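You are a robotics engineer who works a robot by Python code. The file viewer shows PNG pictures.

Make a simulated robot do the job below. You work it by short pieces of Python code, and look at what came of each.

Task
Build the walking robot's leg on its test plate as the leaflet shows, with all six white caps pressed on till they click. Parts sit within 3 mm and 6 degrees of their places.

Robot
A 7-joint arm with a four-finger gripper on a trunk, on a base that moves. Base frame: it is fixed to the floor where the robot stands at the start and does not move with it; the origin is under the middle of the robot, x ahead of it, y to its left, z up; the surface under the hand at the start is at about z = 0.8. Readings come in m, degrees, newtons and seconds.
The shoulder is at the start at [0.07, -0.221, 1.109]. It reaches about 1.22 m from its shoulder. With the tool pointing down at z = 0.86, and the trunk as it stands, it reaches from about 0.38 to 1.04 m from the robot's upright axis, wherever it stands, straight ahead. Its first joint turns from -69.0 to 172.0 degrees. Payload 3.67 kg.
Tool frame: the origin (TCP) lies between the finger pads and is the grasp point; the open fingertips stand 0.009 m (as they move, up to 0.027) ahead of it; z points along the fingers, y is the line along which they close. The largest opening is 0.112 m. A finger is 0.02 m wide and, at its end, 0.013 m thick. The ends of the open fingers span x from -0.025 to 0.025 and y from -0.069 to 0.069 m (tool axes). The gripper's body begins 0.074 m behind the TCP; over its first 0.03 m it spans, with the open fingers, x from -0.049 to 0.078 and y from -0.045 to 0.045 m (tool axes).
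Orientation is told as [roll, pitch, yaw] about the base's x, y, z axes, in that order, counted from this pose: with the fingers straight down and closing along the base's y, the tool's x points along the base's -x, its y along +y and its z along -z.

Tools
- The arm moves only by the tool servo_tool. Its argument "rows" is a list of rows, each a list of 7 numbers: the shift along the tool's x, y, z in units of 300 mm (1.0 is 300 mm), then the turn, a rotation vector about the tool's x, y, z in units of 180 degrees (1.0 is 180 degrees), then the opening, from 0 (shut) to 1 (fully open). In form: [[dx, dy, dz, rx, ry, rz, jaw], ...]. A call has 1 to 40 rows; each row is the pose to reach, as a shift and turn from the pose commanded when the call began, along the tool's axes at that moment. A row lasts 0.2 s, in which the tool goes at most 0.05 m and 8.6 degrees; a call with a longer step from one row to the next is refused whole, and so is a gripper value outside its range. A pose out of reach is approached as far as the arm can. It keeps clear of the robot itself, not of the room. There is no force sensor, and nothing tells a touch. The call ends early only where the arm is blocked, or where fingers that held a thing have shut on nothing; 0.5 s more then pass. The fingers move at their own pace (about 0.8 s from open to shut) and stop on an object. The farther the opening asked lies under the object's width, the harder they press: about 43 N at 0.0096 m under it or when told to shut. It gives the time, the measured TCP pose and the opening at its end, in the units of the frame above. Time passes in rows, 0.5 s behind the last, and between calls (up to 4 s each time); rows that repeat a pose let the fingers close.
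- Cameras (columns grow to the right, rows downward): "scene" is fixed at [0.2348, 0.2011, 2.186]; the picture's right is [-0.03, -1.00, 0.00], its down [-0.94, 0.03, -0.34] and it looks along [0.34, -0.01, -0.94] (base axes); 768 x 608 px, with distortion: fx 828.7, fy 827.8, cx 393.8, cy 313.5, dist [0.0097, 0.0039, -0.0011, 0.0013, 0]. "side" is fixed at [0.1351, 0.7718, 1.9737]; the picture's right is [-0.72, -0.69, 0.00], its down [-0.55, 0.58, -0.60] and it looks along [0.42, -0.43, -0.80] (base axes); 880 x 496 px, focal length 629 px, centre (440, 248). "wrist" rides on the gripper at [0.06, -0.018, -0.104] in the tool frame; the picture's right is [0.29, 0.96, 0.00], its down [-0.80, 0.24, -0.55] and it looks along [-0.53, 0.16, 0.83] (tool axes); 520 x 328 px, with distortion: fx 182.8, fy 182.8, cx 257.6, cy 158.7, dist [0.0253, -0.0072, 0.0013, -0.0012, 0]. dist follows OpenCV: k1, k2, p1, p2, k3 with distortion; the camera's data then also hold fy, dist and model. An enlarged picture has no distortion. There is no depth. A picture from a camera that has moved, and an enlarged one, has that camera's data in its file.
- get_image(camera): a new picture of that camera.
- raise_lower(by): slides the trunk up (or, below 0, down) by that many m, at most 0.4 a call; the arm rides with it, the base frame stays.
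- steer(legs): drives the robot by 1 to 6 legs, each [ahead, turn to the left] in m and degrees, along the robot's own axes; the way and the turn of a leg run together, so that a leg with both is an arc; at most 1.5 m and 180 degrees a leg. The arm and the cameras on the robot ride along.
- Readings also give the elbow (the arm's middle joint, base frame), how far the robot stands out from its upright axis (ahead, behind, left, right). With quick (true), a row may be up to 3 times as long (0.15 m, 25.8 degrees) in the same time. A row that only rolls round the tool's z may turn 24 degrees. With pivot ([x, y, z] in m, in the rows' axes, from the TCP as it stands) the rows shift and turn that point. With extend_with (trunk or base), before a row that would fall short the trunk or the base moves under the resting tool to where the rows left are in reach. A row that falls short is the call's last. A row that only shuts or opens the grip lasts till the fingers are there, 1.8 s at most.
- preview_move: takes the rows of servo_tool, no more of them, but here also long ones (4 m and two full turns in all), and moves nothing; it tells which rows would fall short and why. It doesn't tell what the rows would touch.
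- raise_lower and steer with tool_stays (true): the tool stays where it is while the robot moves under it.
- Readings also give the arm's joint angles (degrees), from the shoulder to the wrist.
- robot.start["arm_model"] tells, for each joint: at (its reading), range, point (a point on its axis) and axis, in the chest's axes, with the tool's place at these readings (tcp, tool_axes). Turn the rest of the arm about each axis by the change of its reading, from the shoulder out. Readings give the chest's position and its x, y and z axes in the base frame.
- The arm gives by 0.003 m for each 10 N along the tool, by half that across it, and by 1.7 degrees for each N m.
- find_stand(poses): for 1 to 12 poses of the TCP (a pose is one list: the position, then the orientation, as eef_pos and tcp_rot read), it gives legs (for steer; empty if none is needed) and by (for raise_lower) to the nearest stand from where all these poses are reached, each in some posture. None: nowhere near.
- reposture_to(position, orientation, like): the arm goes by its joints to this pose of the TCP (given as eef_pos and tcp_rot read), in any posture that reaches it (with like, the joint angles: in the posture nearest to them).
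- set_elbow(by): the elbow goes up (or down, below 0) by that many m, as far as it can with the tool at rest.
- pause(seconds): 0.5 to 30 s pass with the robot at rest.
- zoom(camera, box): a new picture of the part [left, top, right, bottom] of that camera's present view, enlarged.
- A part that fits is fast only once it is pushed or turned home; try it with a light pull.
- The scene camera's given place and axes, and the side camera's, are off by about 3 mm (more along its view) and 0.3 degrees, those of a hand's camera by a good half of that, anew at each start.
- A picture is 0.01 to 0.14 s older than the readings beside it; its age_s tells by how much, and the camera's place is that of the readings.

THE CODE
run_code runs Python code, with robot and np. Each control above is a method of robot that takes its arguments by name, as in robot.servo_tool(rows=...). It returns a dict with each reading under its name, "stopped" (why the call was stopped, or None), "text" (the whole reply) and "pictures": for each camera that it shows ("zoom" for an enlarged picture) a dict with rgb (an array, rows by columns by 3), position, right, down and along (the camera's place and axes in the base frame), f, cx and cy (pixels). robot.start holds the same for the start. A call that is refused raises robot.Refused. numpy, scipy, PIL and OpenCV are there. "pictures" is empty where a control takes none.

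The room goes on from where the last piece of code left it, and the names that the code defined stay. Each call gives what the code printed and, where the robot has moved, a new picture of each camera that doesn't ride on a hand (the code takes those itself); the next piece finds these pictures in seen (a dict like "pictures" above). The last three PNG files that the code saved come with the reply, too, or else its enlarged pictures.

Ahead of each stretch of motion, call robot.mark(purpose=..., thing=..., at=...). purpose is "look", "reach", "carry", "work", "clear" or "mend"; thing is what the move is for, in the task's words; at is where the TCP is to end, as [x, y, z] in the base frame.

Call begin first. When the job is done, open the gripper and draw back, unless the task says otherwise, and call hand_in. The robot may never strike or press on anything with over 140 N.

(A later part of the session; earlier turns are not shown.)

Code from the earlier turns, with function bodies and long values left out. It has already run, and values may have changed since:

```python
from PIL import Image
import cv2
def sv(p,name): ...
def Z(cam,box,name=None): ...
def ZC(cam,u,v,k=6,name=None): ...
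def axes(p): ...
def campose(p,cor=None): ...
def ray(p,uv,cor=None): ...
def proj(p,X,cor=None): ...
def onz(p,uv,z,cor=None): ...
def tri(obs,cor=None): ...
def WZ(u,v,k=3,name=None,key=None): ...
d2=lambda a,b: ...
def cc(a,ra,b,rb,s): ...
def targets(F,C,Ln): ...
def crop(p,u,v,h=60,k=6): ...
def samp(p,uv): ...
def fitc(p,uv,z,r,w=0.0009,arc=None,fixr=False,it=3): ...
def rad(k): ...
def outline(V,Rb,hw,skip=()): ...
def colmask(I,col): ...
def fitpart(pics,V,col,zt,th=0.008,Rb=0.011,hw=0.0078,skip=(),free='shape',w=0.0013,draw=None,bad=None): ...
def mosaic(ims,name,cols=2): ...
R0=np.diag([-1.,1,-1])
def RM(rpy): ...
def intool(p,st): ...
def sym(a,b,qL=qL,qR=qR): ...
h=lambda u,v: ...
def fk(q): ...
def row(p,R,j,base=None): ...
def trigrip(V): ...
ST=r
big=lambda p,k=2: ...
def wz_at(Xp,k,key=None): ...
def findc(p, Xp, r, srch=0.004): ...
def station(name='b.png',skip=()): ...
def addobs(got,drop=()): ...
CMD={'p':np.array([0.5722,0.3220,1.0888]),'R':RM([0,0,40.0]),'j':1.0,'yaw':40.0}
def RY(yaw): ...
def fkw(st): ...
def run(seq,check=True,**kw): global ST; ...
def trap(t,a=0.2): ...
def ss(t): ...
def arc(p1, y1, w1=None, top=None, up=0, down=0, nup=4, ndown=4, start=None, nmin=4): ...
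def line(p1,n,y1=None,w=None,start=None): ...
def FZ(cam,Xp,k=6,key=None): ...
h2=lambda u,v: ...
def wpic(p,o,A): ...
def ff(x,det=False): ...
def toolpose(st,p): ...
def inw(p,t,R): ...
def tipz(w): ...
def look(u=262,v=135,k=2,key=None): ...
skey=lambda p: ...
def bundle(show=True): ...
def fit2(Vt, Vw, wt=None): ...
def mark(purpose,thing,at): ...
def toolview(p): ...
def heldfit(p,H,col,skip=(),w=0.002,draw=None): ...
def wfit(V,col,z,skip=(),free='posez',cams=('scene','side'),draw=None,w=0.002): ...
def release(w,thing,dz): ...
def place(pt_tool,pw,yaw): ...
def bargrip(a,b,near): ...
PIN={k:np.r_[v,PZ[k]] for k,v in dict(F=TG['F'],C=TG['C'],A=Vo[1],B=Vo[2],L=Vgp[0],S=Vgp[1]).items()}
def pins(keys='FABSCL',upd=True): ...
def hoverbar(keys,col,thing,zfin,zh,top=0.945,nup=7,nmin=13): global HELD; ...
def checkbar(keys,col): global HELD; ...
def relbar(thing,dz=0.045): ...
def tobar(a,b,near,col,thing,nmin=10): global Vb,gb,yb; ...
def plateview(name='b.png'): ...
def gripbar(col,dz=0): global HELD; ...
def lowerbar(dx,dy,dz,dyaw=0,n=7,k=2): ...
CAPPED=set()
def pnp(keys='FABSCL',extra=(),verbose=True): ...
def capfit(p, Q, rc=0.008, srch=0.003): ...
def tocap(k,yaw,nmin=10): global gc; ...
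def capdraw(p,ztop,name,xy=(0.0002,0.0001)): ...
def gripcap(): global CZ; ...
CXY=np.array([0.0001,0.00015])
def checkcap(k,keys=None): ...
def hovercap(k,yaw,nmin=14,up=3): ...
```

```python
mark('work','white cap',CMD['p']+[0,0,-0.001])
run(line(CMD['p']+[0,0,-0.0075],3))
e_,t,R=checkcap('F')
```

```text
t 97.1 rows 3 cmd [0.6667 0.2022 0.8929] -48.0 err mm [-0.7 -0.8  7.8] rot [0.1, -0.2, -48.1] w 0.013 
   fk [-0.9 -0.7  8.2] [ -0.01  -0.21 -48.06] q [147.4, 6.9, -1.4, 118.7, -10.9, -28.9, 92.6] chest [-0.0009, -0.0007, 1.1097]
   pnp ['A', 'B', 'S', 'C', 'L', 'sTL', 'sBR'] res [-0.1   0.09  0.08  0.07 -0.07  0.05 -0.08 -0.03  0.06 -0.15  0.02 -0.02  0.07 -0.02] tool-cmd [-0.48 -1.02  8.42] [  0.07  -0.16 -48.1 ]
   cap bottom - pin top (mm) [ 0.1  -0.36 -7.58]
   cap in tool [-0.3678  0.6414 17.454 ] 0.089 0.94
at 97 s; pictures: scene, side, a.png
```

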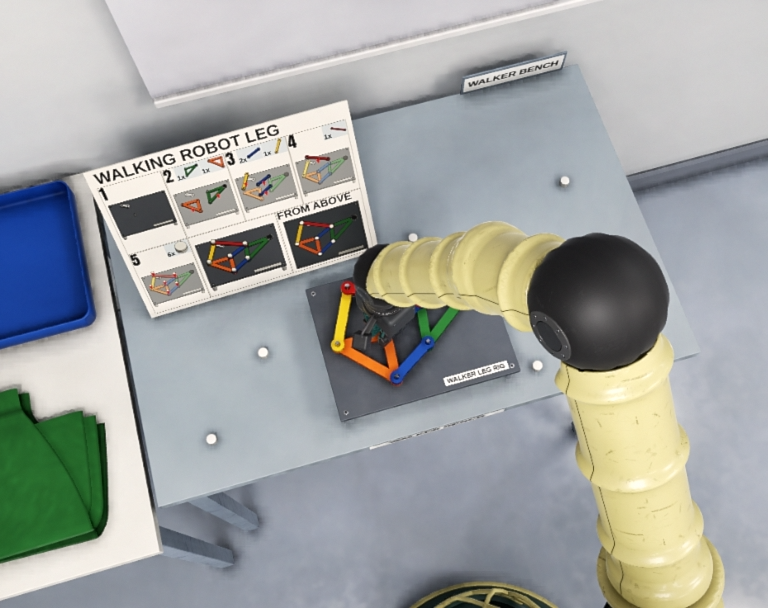

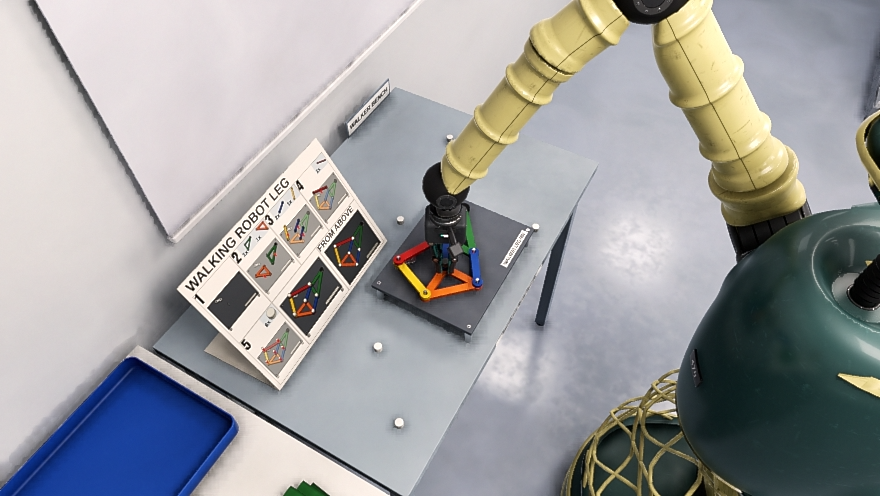

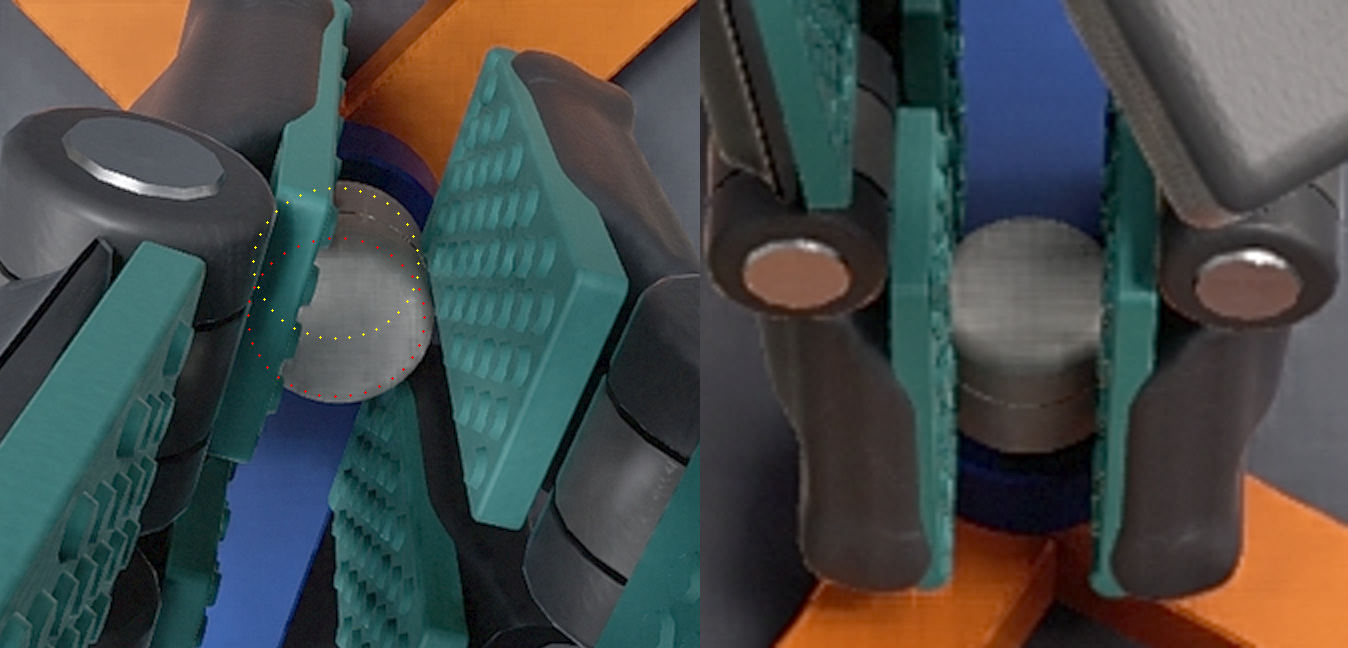

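```python
zs=t[2]
run(line(np.r_[CMD['p'][:2],zs+0.002],3))
e_,t,R=checkcap('F')
```

```text
t 98.3 rows 3 cmd [0.6667 0.2022 0.9033] -48.0 err mm [0.3 0.1 1.5] rot [-0.2, 0.0, -48.1] w 0.013 
   fk [-0.5 -1.1  0.8] [ -0.1   -0.02 -48.06] q [147.9, 7.0, -1.4, 118.8, -10.7, -29.3, 92.4] chest [0.0007, -0.0007, 1.1093]
   pnp ['A', 'B', 'S', 'C', 'L', 'sTL', 'sBR'] res [-0.02  0.2   0.08  0.02 -0.03  0.03 -0.07 -0.07  0.01 -0.06  0.   -0.02  0.03 -0.03] tool-cmd [ 0.1  -1.04  0.86] [ -0.08   0.05 -48.06]
   cap bottom - pin top (mm) [ 0.55 -0.35 -4.72]
   cap in tool [-0.3767  0.654  17.454 ] 0.081 0.86
at 98 s; pictures: scene, side, a.png
```

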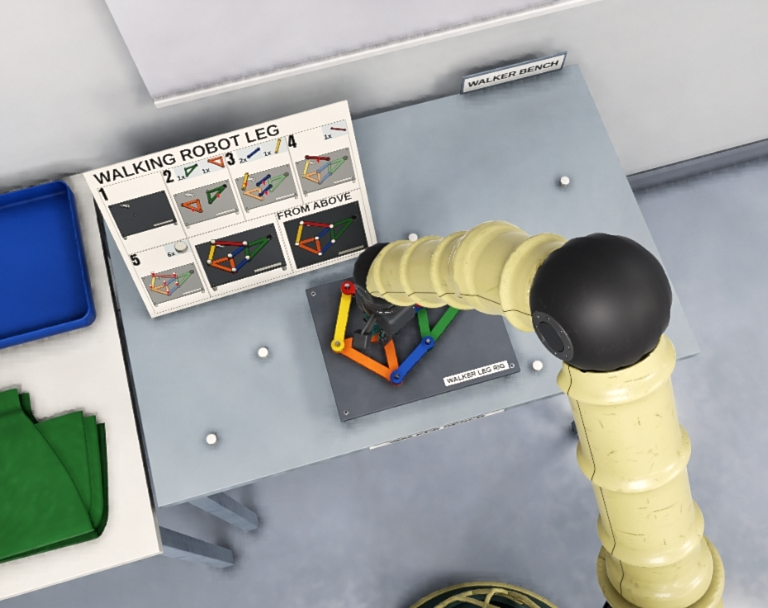

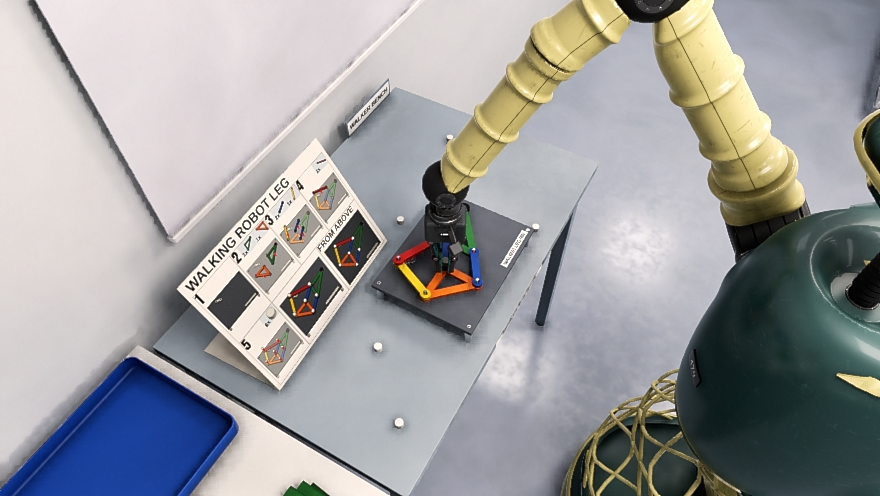

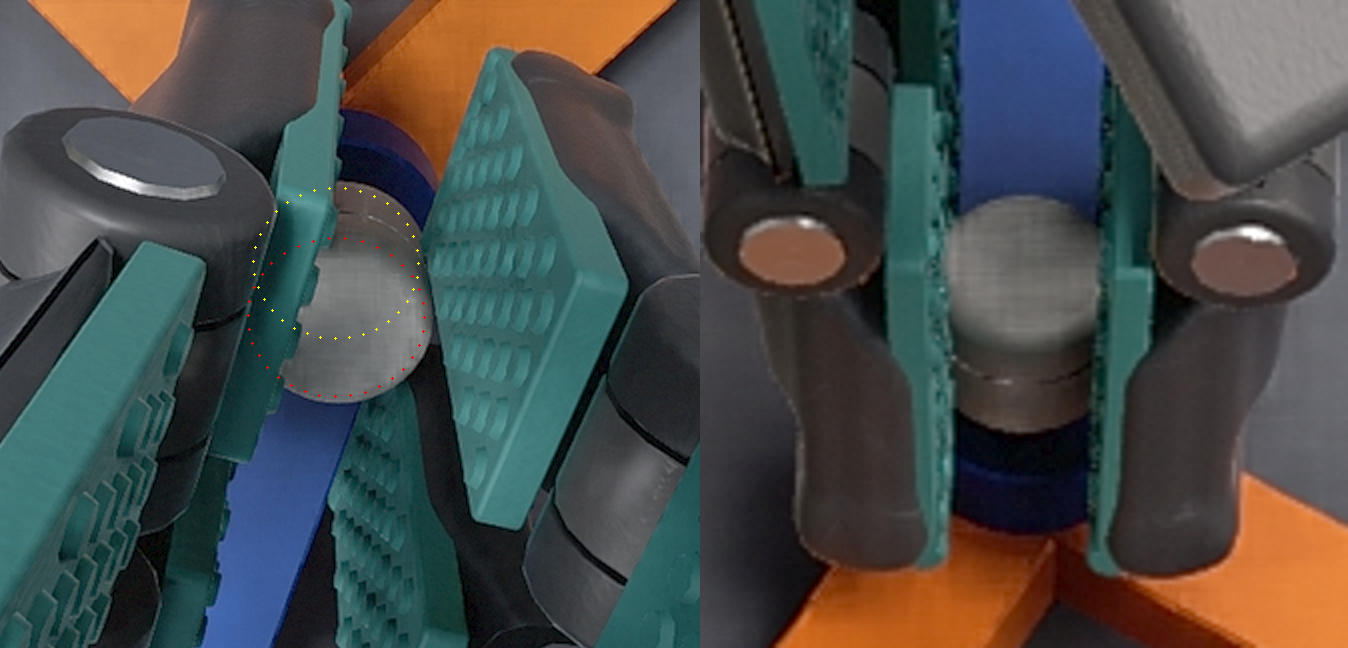

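```python
mark('mend','white cap',[*CMD['p'][:2],zs])
xy=CMD['p'][:2]+[-0.0002,0.0002]
s1=line([*xy,0.914],3);s2=line([*xy,zs-0.001],4,start=s1[-1]);s3=line([*xy,zs-0.012],4,start=s2[-1])
run(s1+s2+s3+[s3[-1]])
e_,t,R=checkcap('F')
```

```text
t 100.8 rows 12 cmd [0.6665 0.2024 0.8893] -48.0 err mm [ 1.2 -1.1 11.9] rot [0.1, -0.4, -48.1] w 0.013 
   fk [-0.2 -0.7 11.5] [  0.14  -0.31 -48.1 ] q [147.4, 7.0, -1.3, 118.7, -11.4, -28.8, 93.1] chest [-0.0009, -0.0008, 1.1091]
   pnp ['A', 'B', 'S', 'C', 'L', 'sTL', 'sBR'] res [-0.08  0.09  0.1   0.08 -0.05  0.05 -0.09 -0.05  0.03 -0.1   0.05 -0.02  0.06 -0.04] tool-cmd [-0.46 -1.17 11.97] [  0.15  -0.29 -48.11]
   cap bottom - pin top (mm) [-0.   -0.33 -7.61]
   cap in tool [-0.4507  0.5925 17.454 ] 0.062 0.86
at 101 s; pictures: scene, side, a.png
```

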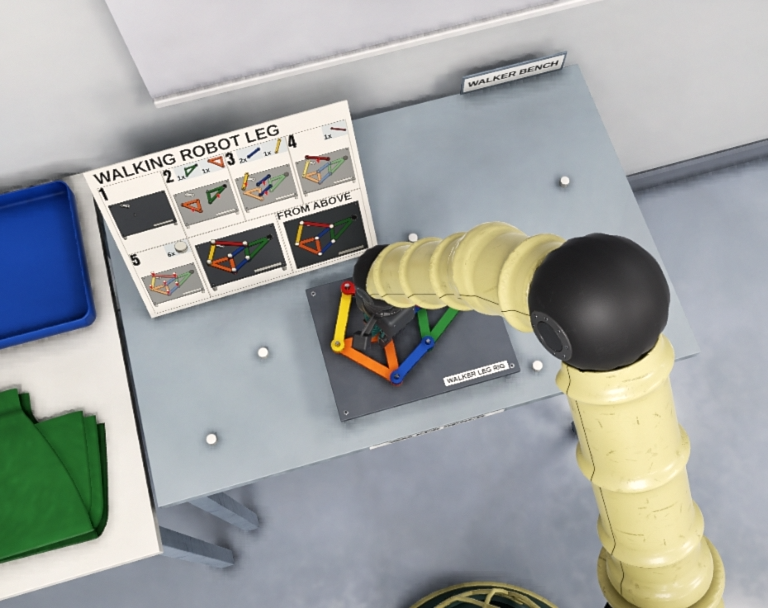

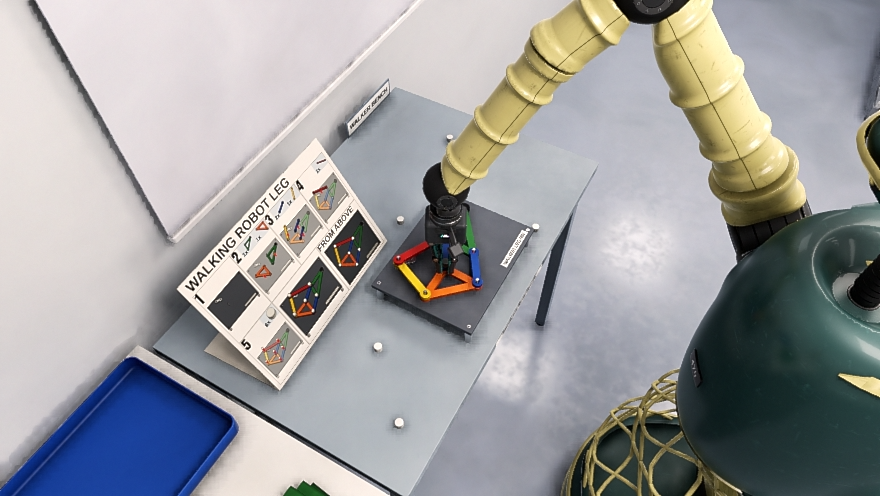

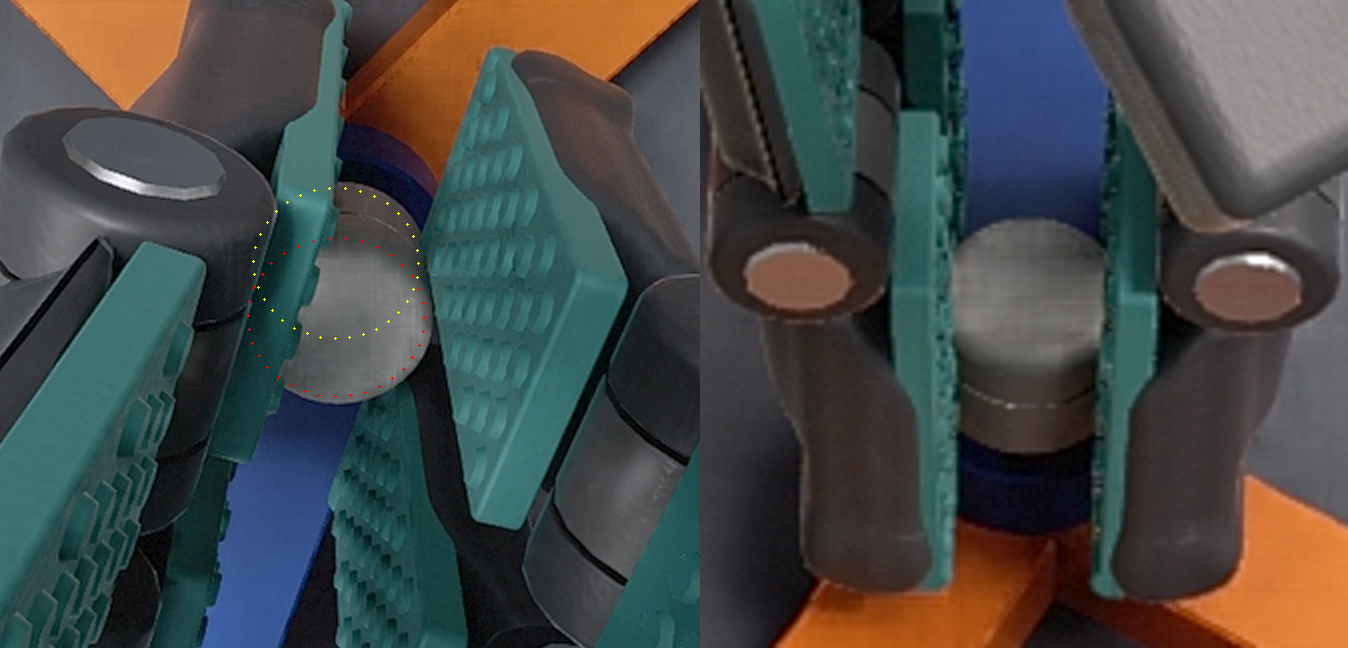

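```python
zs=t[2];xy=CMD['p'][:2].copy();y=CMD['yaw']
run([(np.r_[xy,zs+d],y,0.002) for d in(-0.008,-0.004,-0.0015,0.0,0.0007)])
e_,t,R=checkcap('F')
```

```text
t 101.9 rows 5 cmd [0.6665 0.2024 0.9019] -48.0 err mm [ 1.4 -1.1 -0.6] rot [-0.1, -0.2, -48.1] w 0.013 
   fk [ 0.6 -1.  -0.3] [ -0.07  -0.11 -48.09] q [147.7, 7.1, -1.3, 118.8, -11.2, -29.1, 92.9] chest [0.0014, -0.0006, 1.1089]
   pnp ['A', 'B', 'S', 'C', 'L', 'sTL', 'sBR'] res [-0.05  0.13  0.08  0.07 -0.07  0.05 -0.05 -0.06  0.04 -0.1   0.05 -0.04  0.04 -0.01] tool-cmd [-0.28 -1.22 -0.63] [ -0.09  -0.11 -48.07]
   cap bottom - pin top (mm) [ 0.03 -0.39 -7.54]
   cap in tool [-0.4542  0.6596 17.454 ] 0.087 0.88
at 102 s; pictures: scene, side, a.png
```

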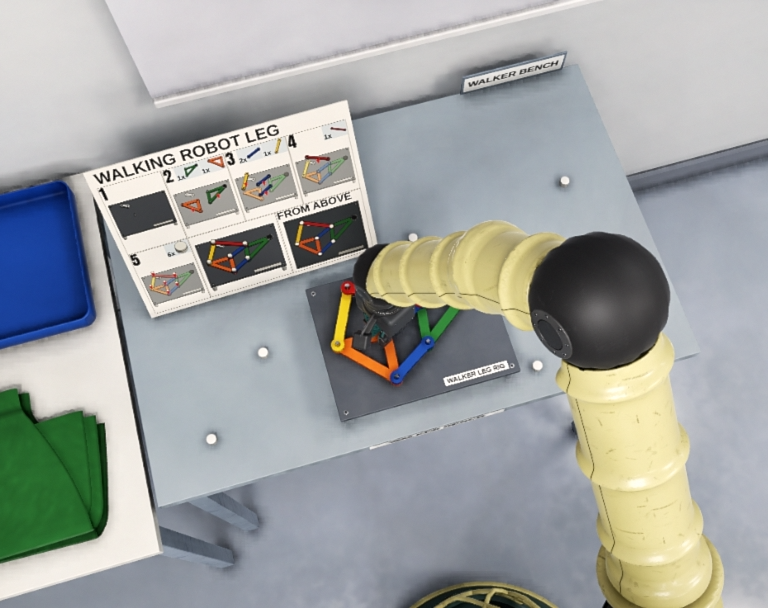

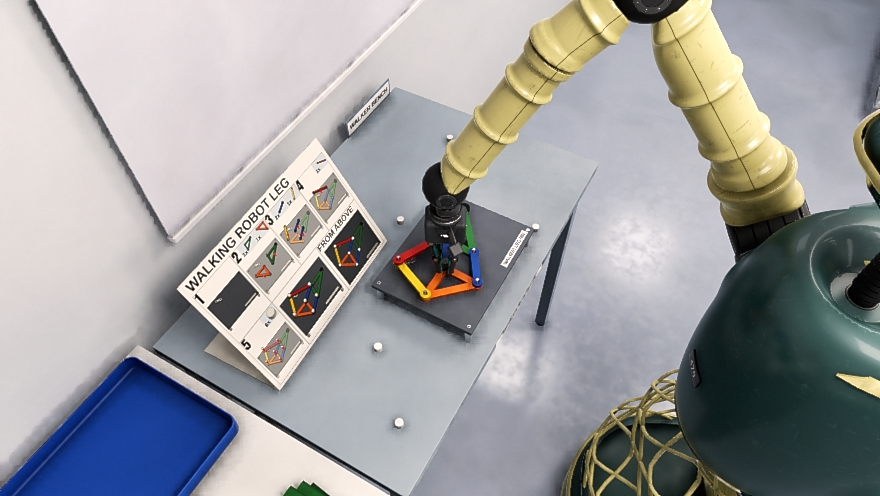

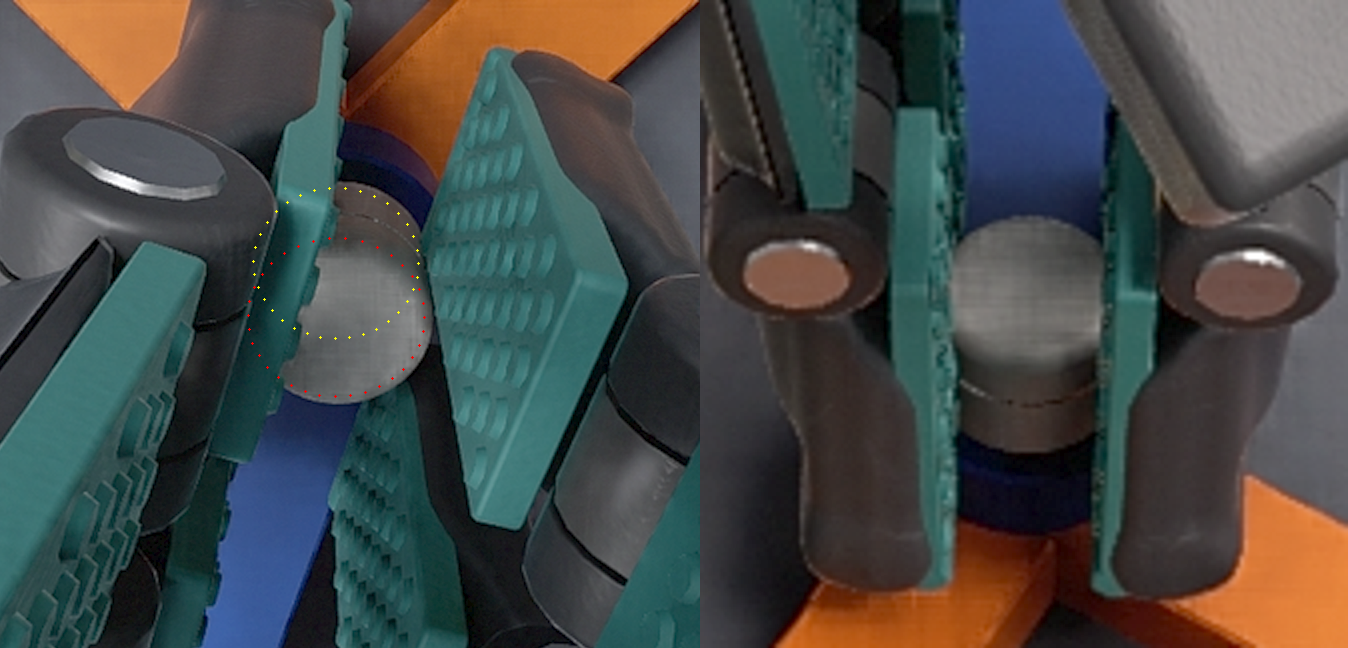

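```python
run([(np.r_[xy,zs+d],y,0.002) for d in(0.0012,0.0015)])
e_,t,R=checkcap('F')
```

```text
t 102.6 rows 2 cmd [0.6665 0.2024 0.9027] -48.0 err mm [ 1.5 -1.1 -1.4] rot [-0.1, -0.2, -48.1] w 0.013 
   fk [ 0.3 -1.4 -2. ] [ -0.18  -0.18 -48.05] q [147.6, 7.0, -1.3, 118.8, -11.2, -29.1, 92.9] chest [0.0015, -0.0007, 1.109]
   pnp ['A', 'B', 'S', 'C', 'L', 'sTL', 'sBR'] res [-0.04  0.13  0.09  0.07 -0.05  0.05 -0.08 -0.07  0.03 -0.1   0.03 -0.04  0.04 -0.03] tool-cmd [-0.21 -1.21 -1.38] [ -0.08  -0.12 -48.09]
   cap bottom - pin top (mm) [ 0.1  -0.38 -7.48]
   cap in tool [-0.3291  0.7613 17.454 ] 0.094 0.86
at 103 s; pictures: scene, side, a.png
```

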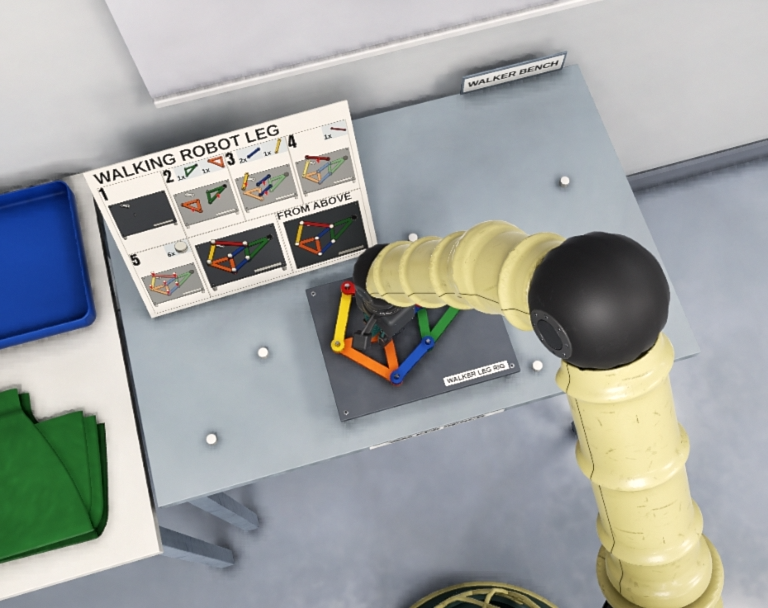

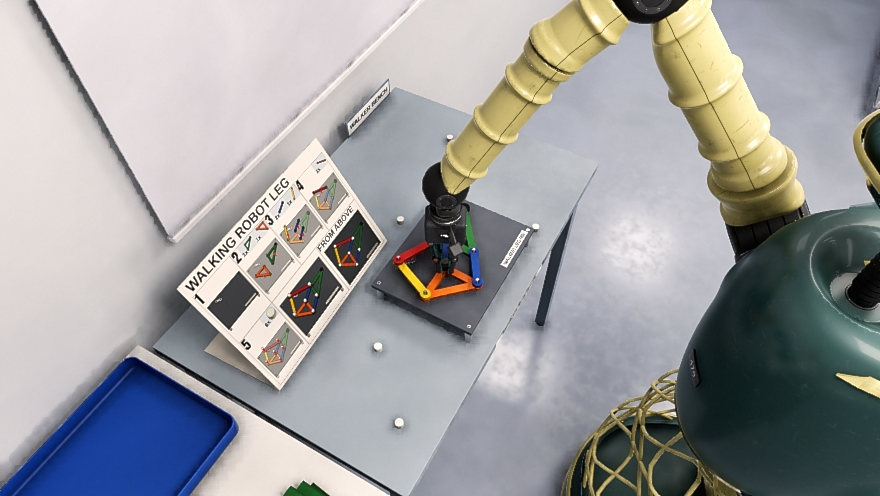

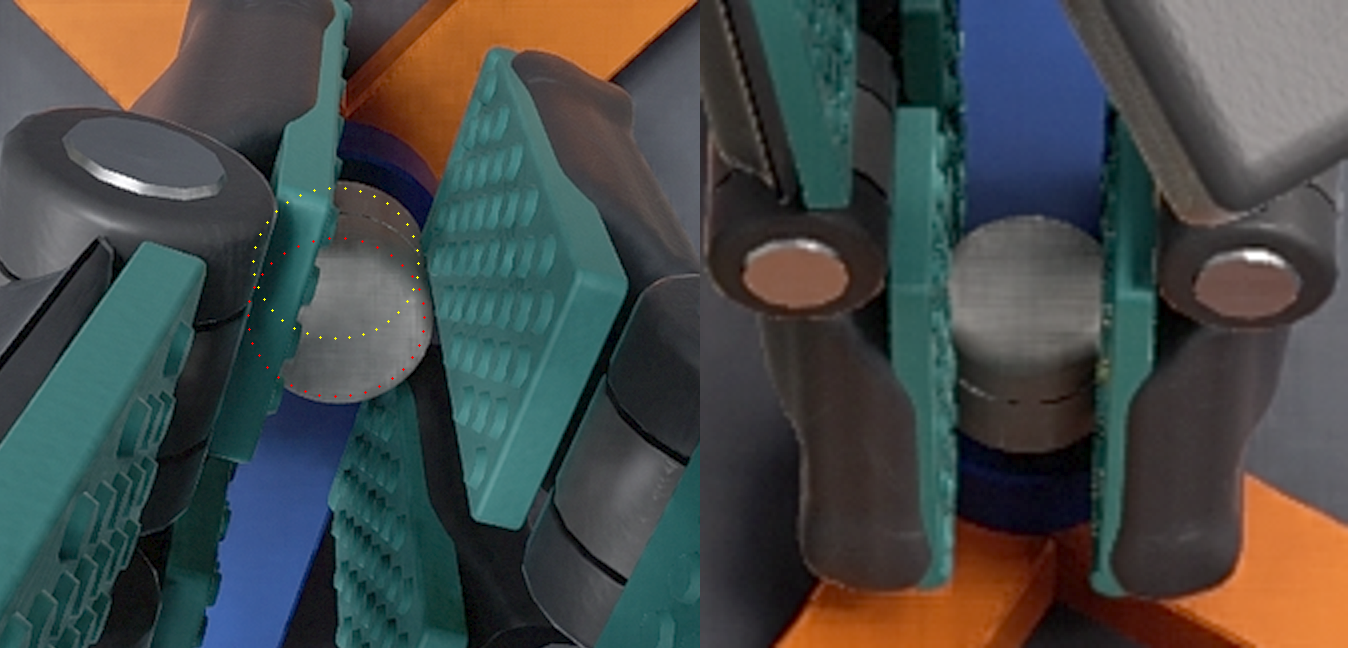

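```python
CXY=np.array([0.0004,0.0003]);CAPPED.add('F')
def relcap(t,zs,dz=0.038):
    p0=np.r_[CMD['p'][:2]+0.4*(t-CMD['p'])[:2],zs-0.0008];y=CMD['yaw'];mark('clear','white cap',p0+[0,0,dz])
    s=[(p0,y,0.008),(p0,y,0.016),(p0,y,0.032)];run(s+line(p0+[0,0,dz],3,start=s[-1]))
relcap(t,zs);tocap('cap3',-48,nmin=11)
pins('ABSCL')
q=FZ('side',PIN['F'],6);uv=proj(q,PIN['F']);q2=FZ('scene',PIN['F'],6);uv2=proj(q2,PIN['F']);mosaic([crop(q,*uv,50,6),crop(q2,*uv2,50,6)],'c.png');plateview()
```

```text
t 104.4 rows 6 cmd [0.6664 0.2019 0.9384] -48.0 err mm [-1.3  0.6  1. ] rot [0.1, 0.1, -48.1] w 0.0319 
   fk [ 0.3 -0.7  0.5] [  0.14   0.12 -48.04] q [151.3, 7.2, -1.3, 118.6, -10.3, -32.7, 92.0] chest [0.001, -0.0007, 1.1091]
t 107.2 rows 11 cmd [0.6548 0.4155 0.858 ] -48.0 err mm [-0.   0.1 -0.8] rot [0.1, 0.1, -48.1] w 0.0319 
   fk [ 0.5 -1.4  0.2] [  0.15   0.13 -48.04] q [134.6, -4.8, 8.8, 98.6, -4.8, -35.8, 101.4] chest [0.001, -0.0005, 1.1088]
   pose err [-0.06 -0.63 -0.57] [  0.09   0.1  -48.06]
   cap in tool [ 1.35  1.06 46.13] 0.082 0.88 vs map [-0.18  1.19  0.  ]
A [([2.74, -2.09], np.False_), ([1.12, 0.36], np.True_)]
B [([-2.31, 3.53], np.False_), ([0.21, 1.15], np.True_)]
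S [([-1.43, 0.58], np.False_), ([-0.36, 0.92], np.True_)]
C [([-0.96, -1.82], np.False_), ([-0.78, 1.6], np.False_)]
L [([-0.76, -0.07], np.False_), ([-0.3, -0.0], np.True_)]
{'AC': np.float64(98.94), 'FL': np.float64(78.53), 'BS': np.float64(78.54), 'CL': np.float64(124.99)}
at 107 s; pictures: scene, side, a.png, c.png, b.png
```

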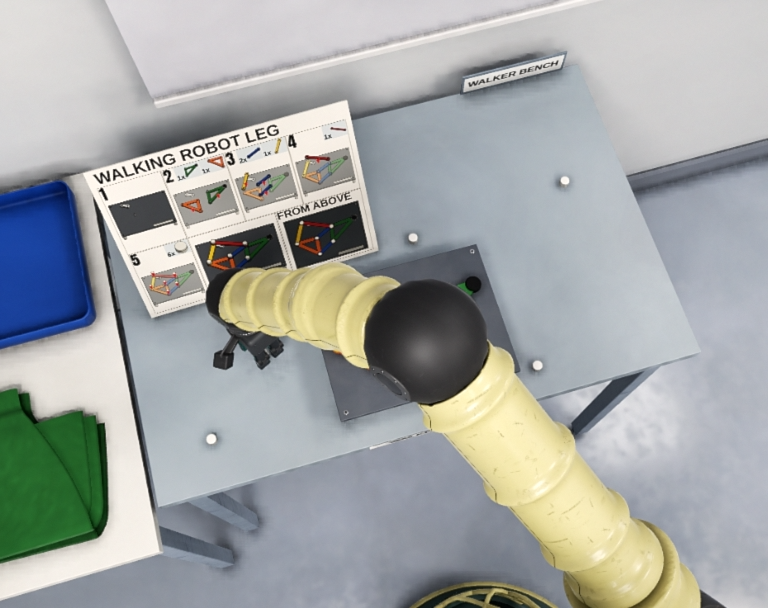

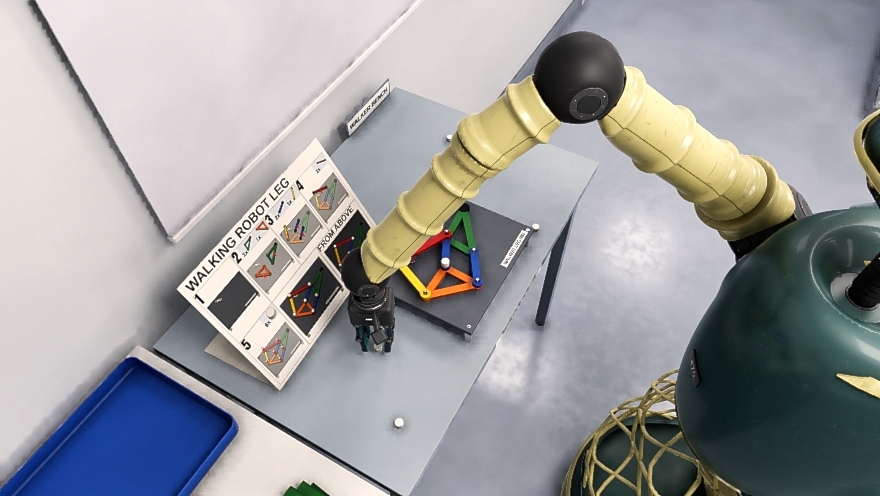

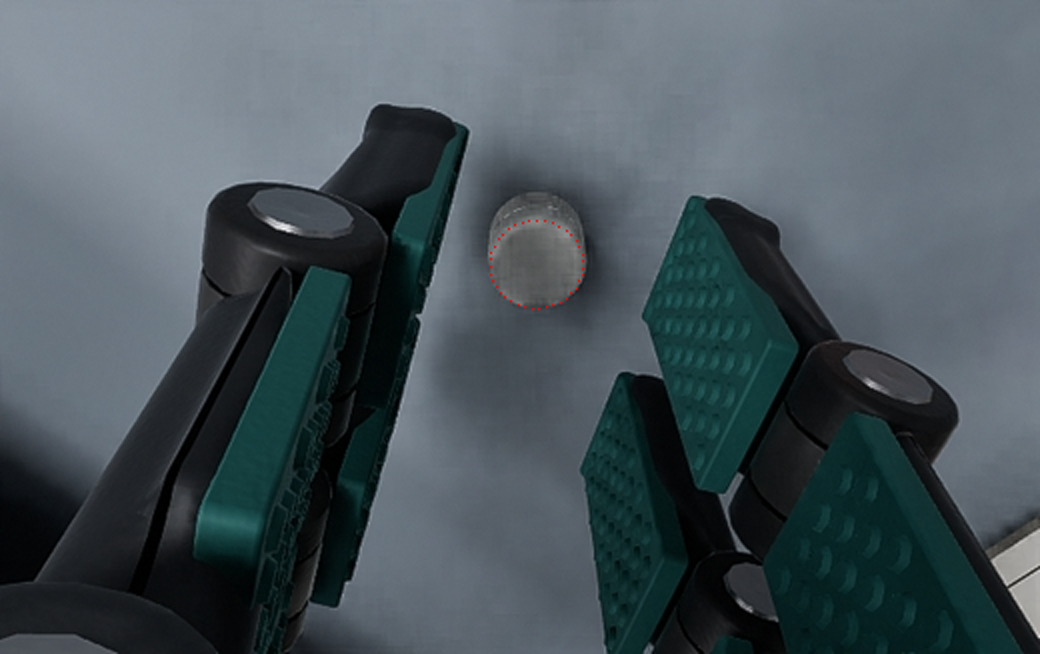

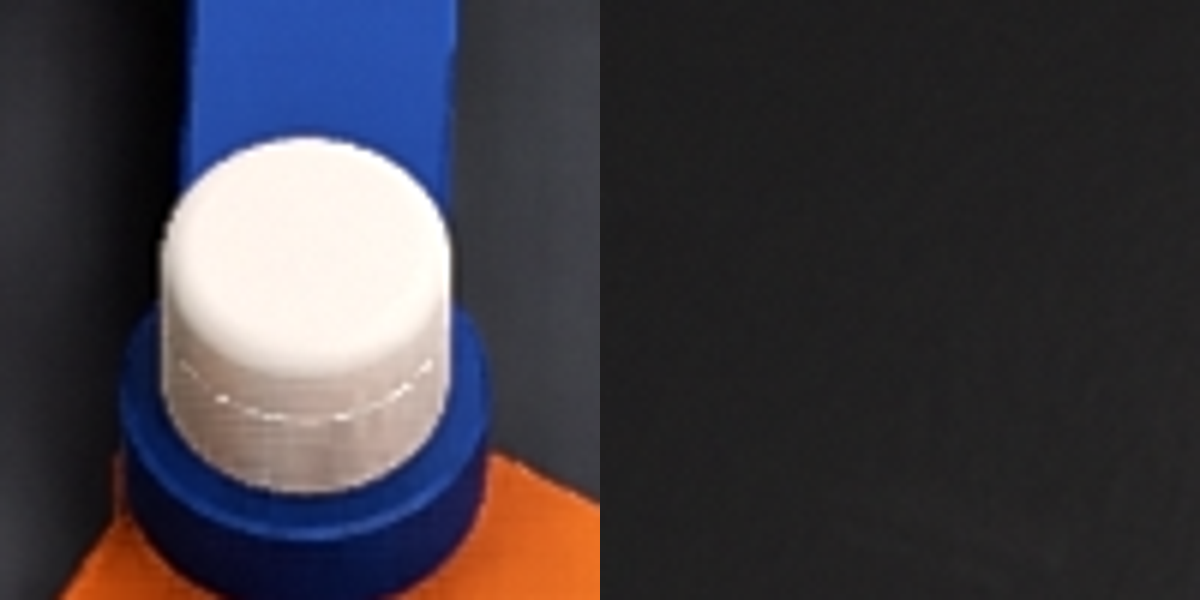

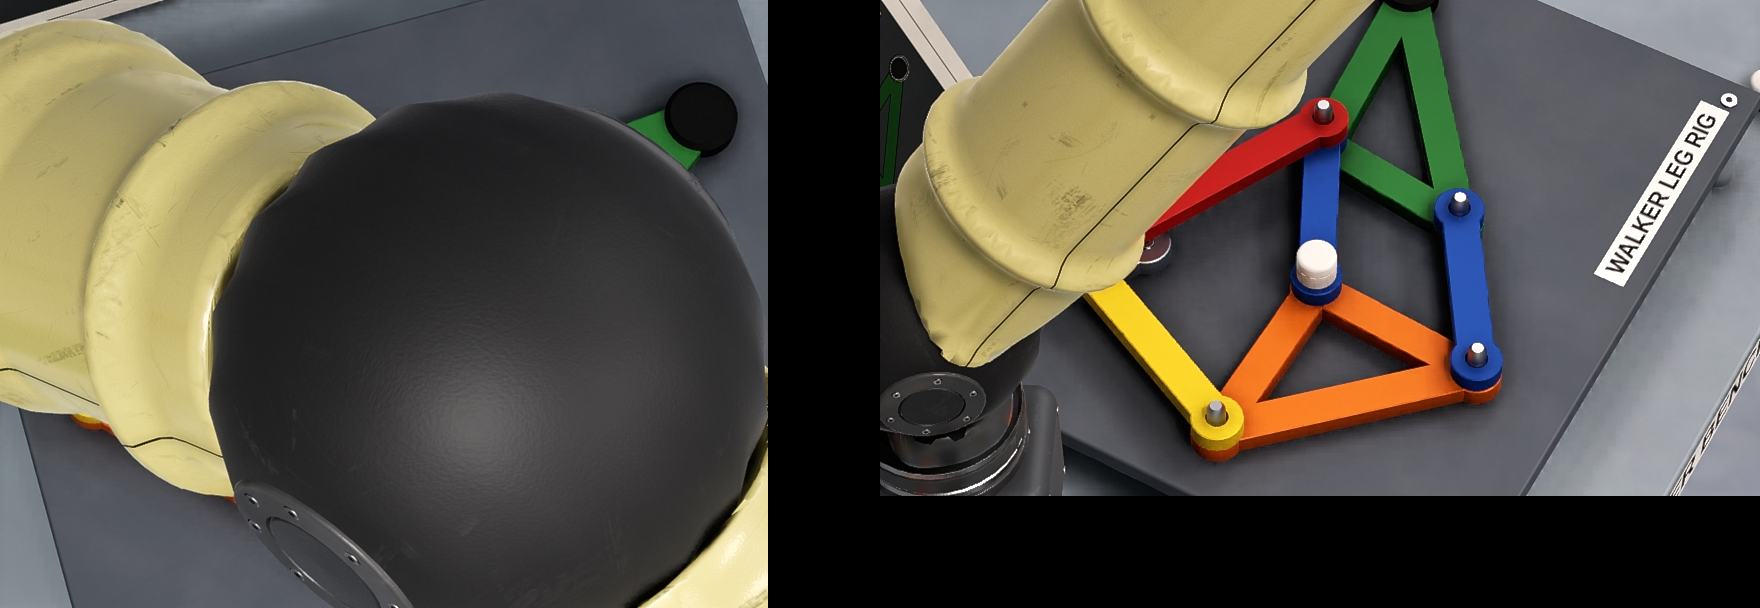

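```python
def capsil(k,cams=('side',),z0=None):
    out=[]
    for cm in cams:
        q=FZ(cm,PIN[k],6);o,_=campose(q);a=np.degrees(np.arctan2(*(PIN[k]-o)[1::-1]));r=[]
        for dz,aa in((0.0035,a),(-0.008,a+180)):
            Q=PIN[k]+[0,0,dz];uv,rr,e,ok=fitc(q,proj(q,Q),Q[2],0.0085,w=0.0012,arc=(aa-80,aa+80),fixr=True)
            r.append((np.round((onz(q,uv,Q[2])-Q)[:2]*1000,2).tolist(),round(float(e),2)))
        out.append((cm,r))
    print('cap',k,out)
capsil('F');capsil('F')
pc=gripcap();assert 0.012<ST['width']<0.0142
e_,t,R=hovercap('A',-48,nmin=12)
```

```text
cap F [('side', [([0.64, -0.72], 0.03), ([0.2, -0.18], 0.04)])]
cap F [('side', [([0.64, -0.72], 0.03), ([0.2, -0.18], 0.04)])]
t 108.7 rows 4 cmd [0.6548 0.4168 0.8292] -48.0 err mm [-0.5  0.   0.2] rot [0.1, 0.1, -48.1] w 0.0131 
   fk [ 0.1 -0.2  0.7] [  0.08   0.19 -48.14] q [132.1, -5.4, 8.4, 98.0, -4.4, -33.9, 101.3] chest [0.0009, -0.0006, 1.1088]
   pose err [ 0.04 -0.26  0.36] [  0.08   0.14 -48.09]
   CZ 0.01756414905151149 cap in tool [-0.1609  0.604  18.1641] 0.078 0.86
t 111.7 rows 12 cmd [0.6468 0.2822 0.9146] -48.0 err mm [-0.7 -0.3 -0.1] rot [-0.1, -0.1, -48.2] w 0.0131 
   fk [ 0.2 -0.5  0. ] [ -0.1   -0.11 -48.17] q [146.1, 2.0, 4.3, 113.8, -7.7, -32.8, 97.0] chest [0.001, -0.0006, 1.1092]
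   pnp ['B', 'sTL'] res [-0.02  0.04  0.02 -0.03] tool-cmd [-0.43 -0.45  0.53] [ -0.13  -0.11 -48.12]
   cap bottom - pin top (mm) [-0.44 -0.54  5.52]
   cap in tool [-0.0692  0.7359 18.1641] 0.102 0.88
at 112 s; pictures: scene, side, a.png
```

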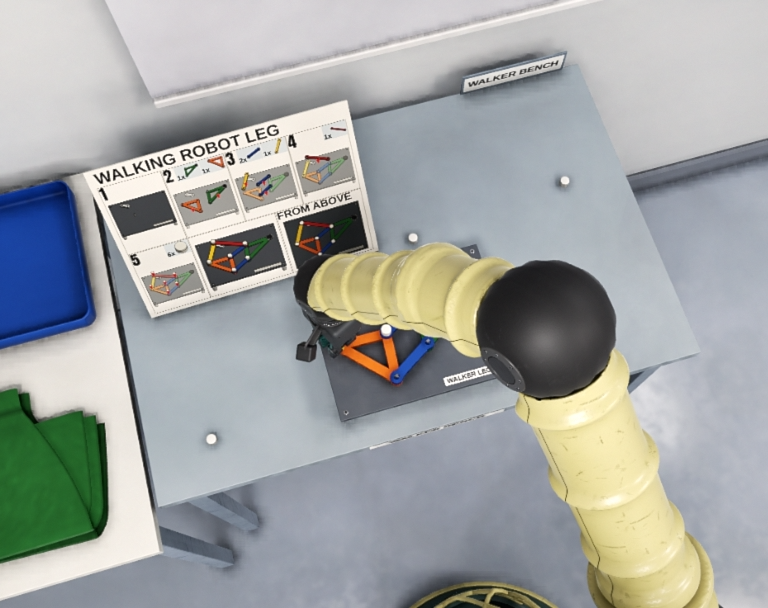

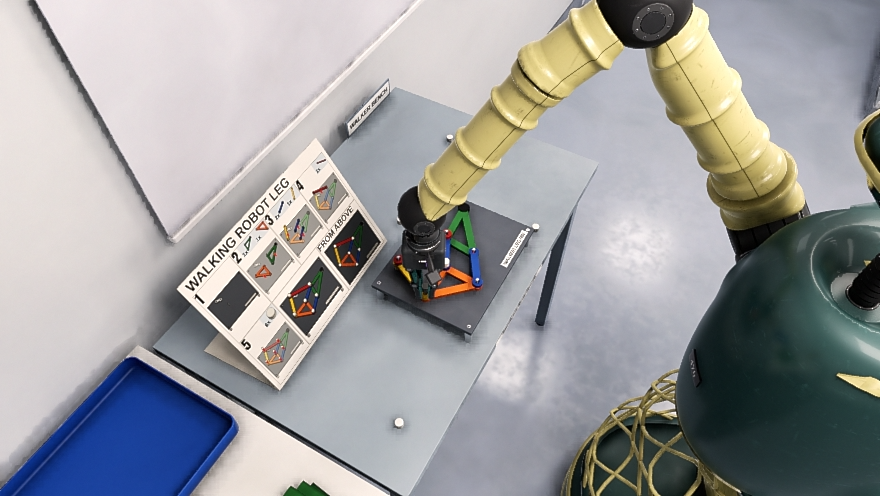

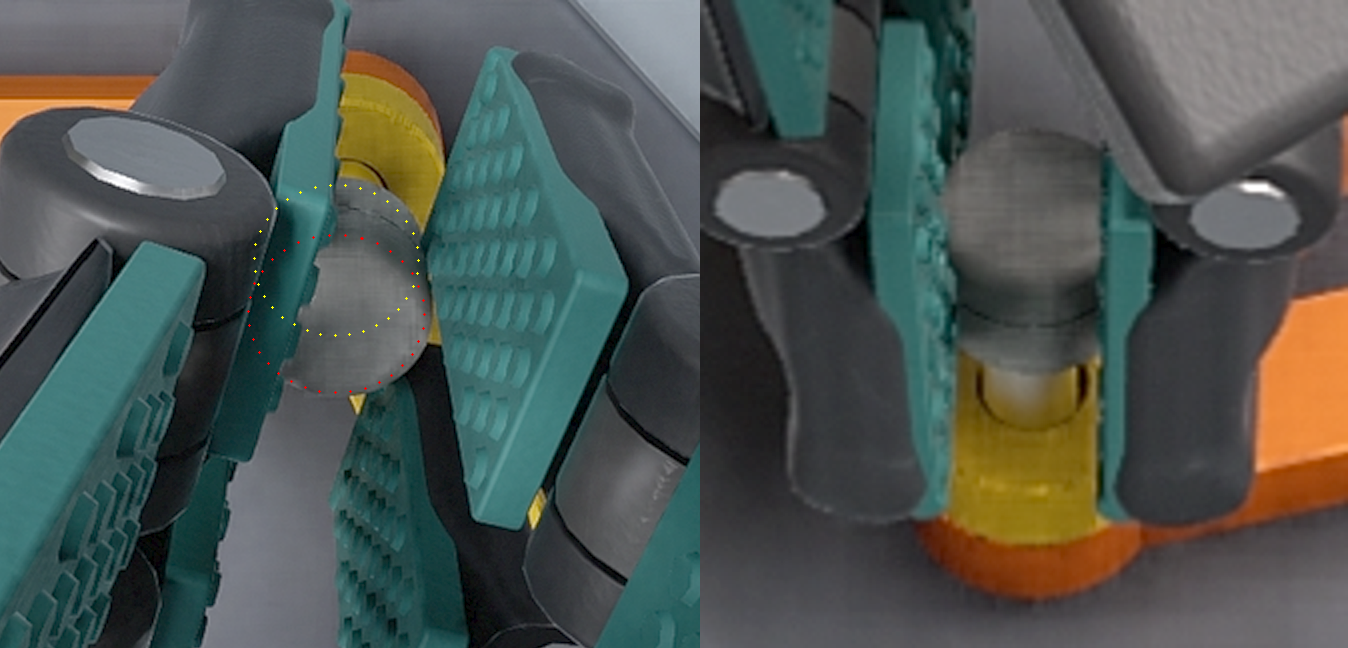

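```python
def presscap(k,dx,dy,e,t):
    global zs,ZOFF,Qp
    ZOFF=t[2]-CMD['p'][2]
    z=t[2]-e[2]-0.0076;xy=CMD['p'][:2]+[dx,dy];y=CMD['yaw'];z0=CMD['p'][2]
    mark('work','white cap',[*xy,z])
    zz=[z0-0.0015,z0-0.005,z0-0.009,z-0.0005,z-0.005,z-0.009,z-0.011,z-0.0115]
    run([(np.r_[xy,a],y,0.002) for a in zz])
    e,t,R=checkcap(k);zs=t[2];Qp=[FZ('side',PIN[k],6),WZ(255,140,4)];return e,t,R
e_,t,R=presscap('A',0.00005,0.0003,e_,t)
```

```text
t 113.6 rows 8 cmd [0.6469 0.2825 0.8905] -48.0 err mm [ 0.8 -0.7 11.7] rot [0.1, -0.1, -48.2] w 0.0131 
   fk [ 0.3  0.1 11.6] [  0.16  -0.09 -48.08] q [144.8, 1.8, 4.1, 113.8, -7.5, -31.3, 96.7] chest [-0.0001, -0.0004, 1.1094]
   pnp ['B', 'sTL'] res [ 0.01 -0.    0.01  0.  ] tool-cmd [-0.46 -0.17 11.58] [  0.13  -0.12 -48.1 ]
   cap bottom - pin top (mm) [-0.32  0.12 -7.51]
   cap in tool [-0.1935  0.603  18.1641] 0.114 0.86
at 114 s; pictures: scene, side, a.png
```

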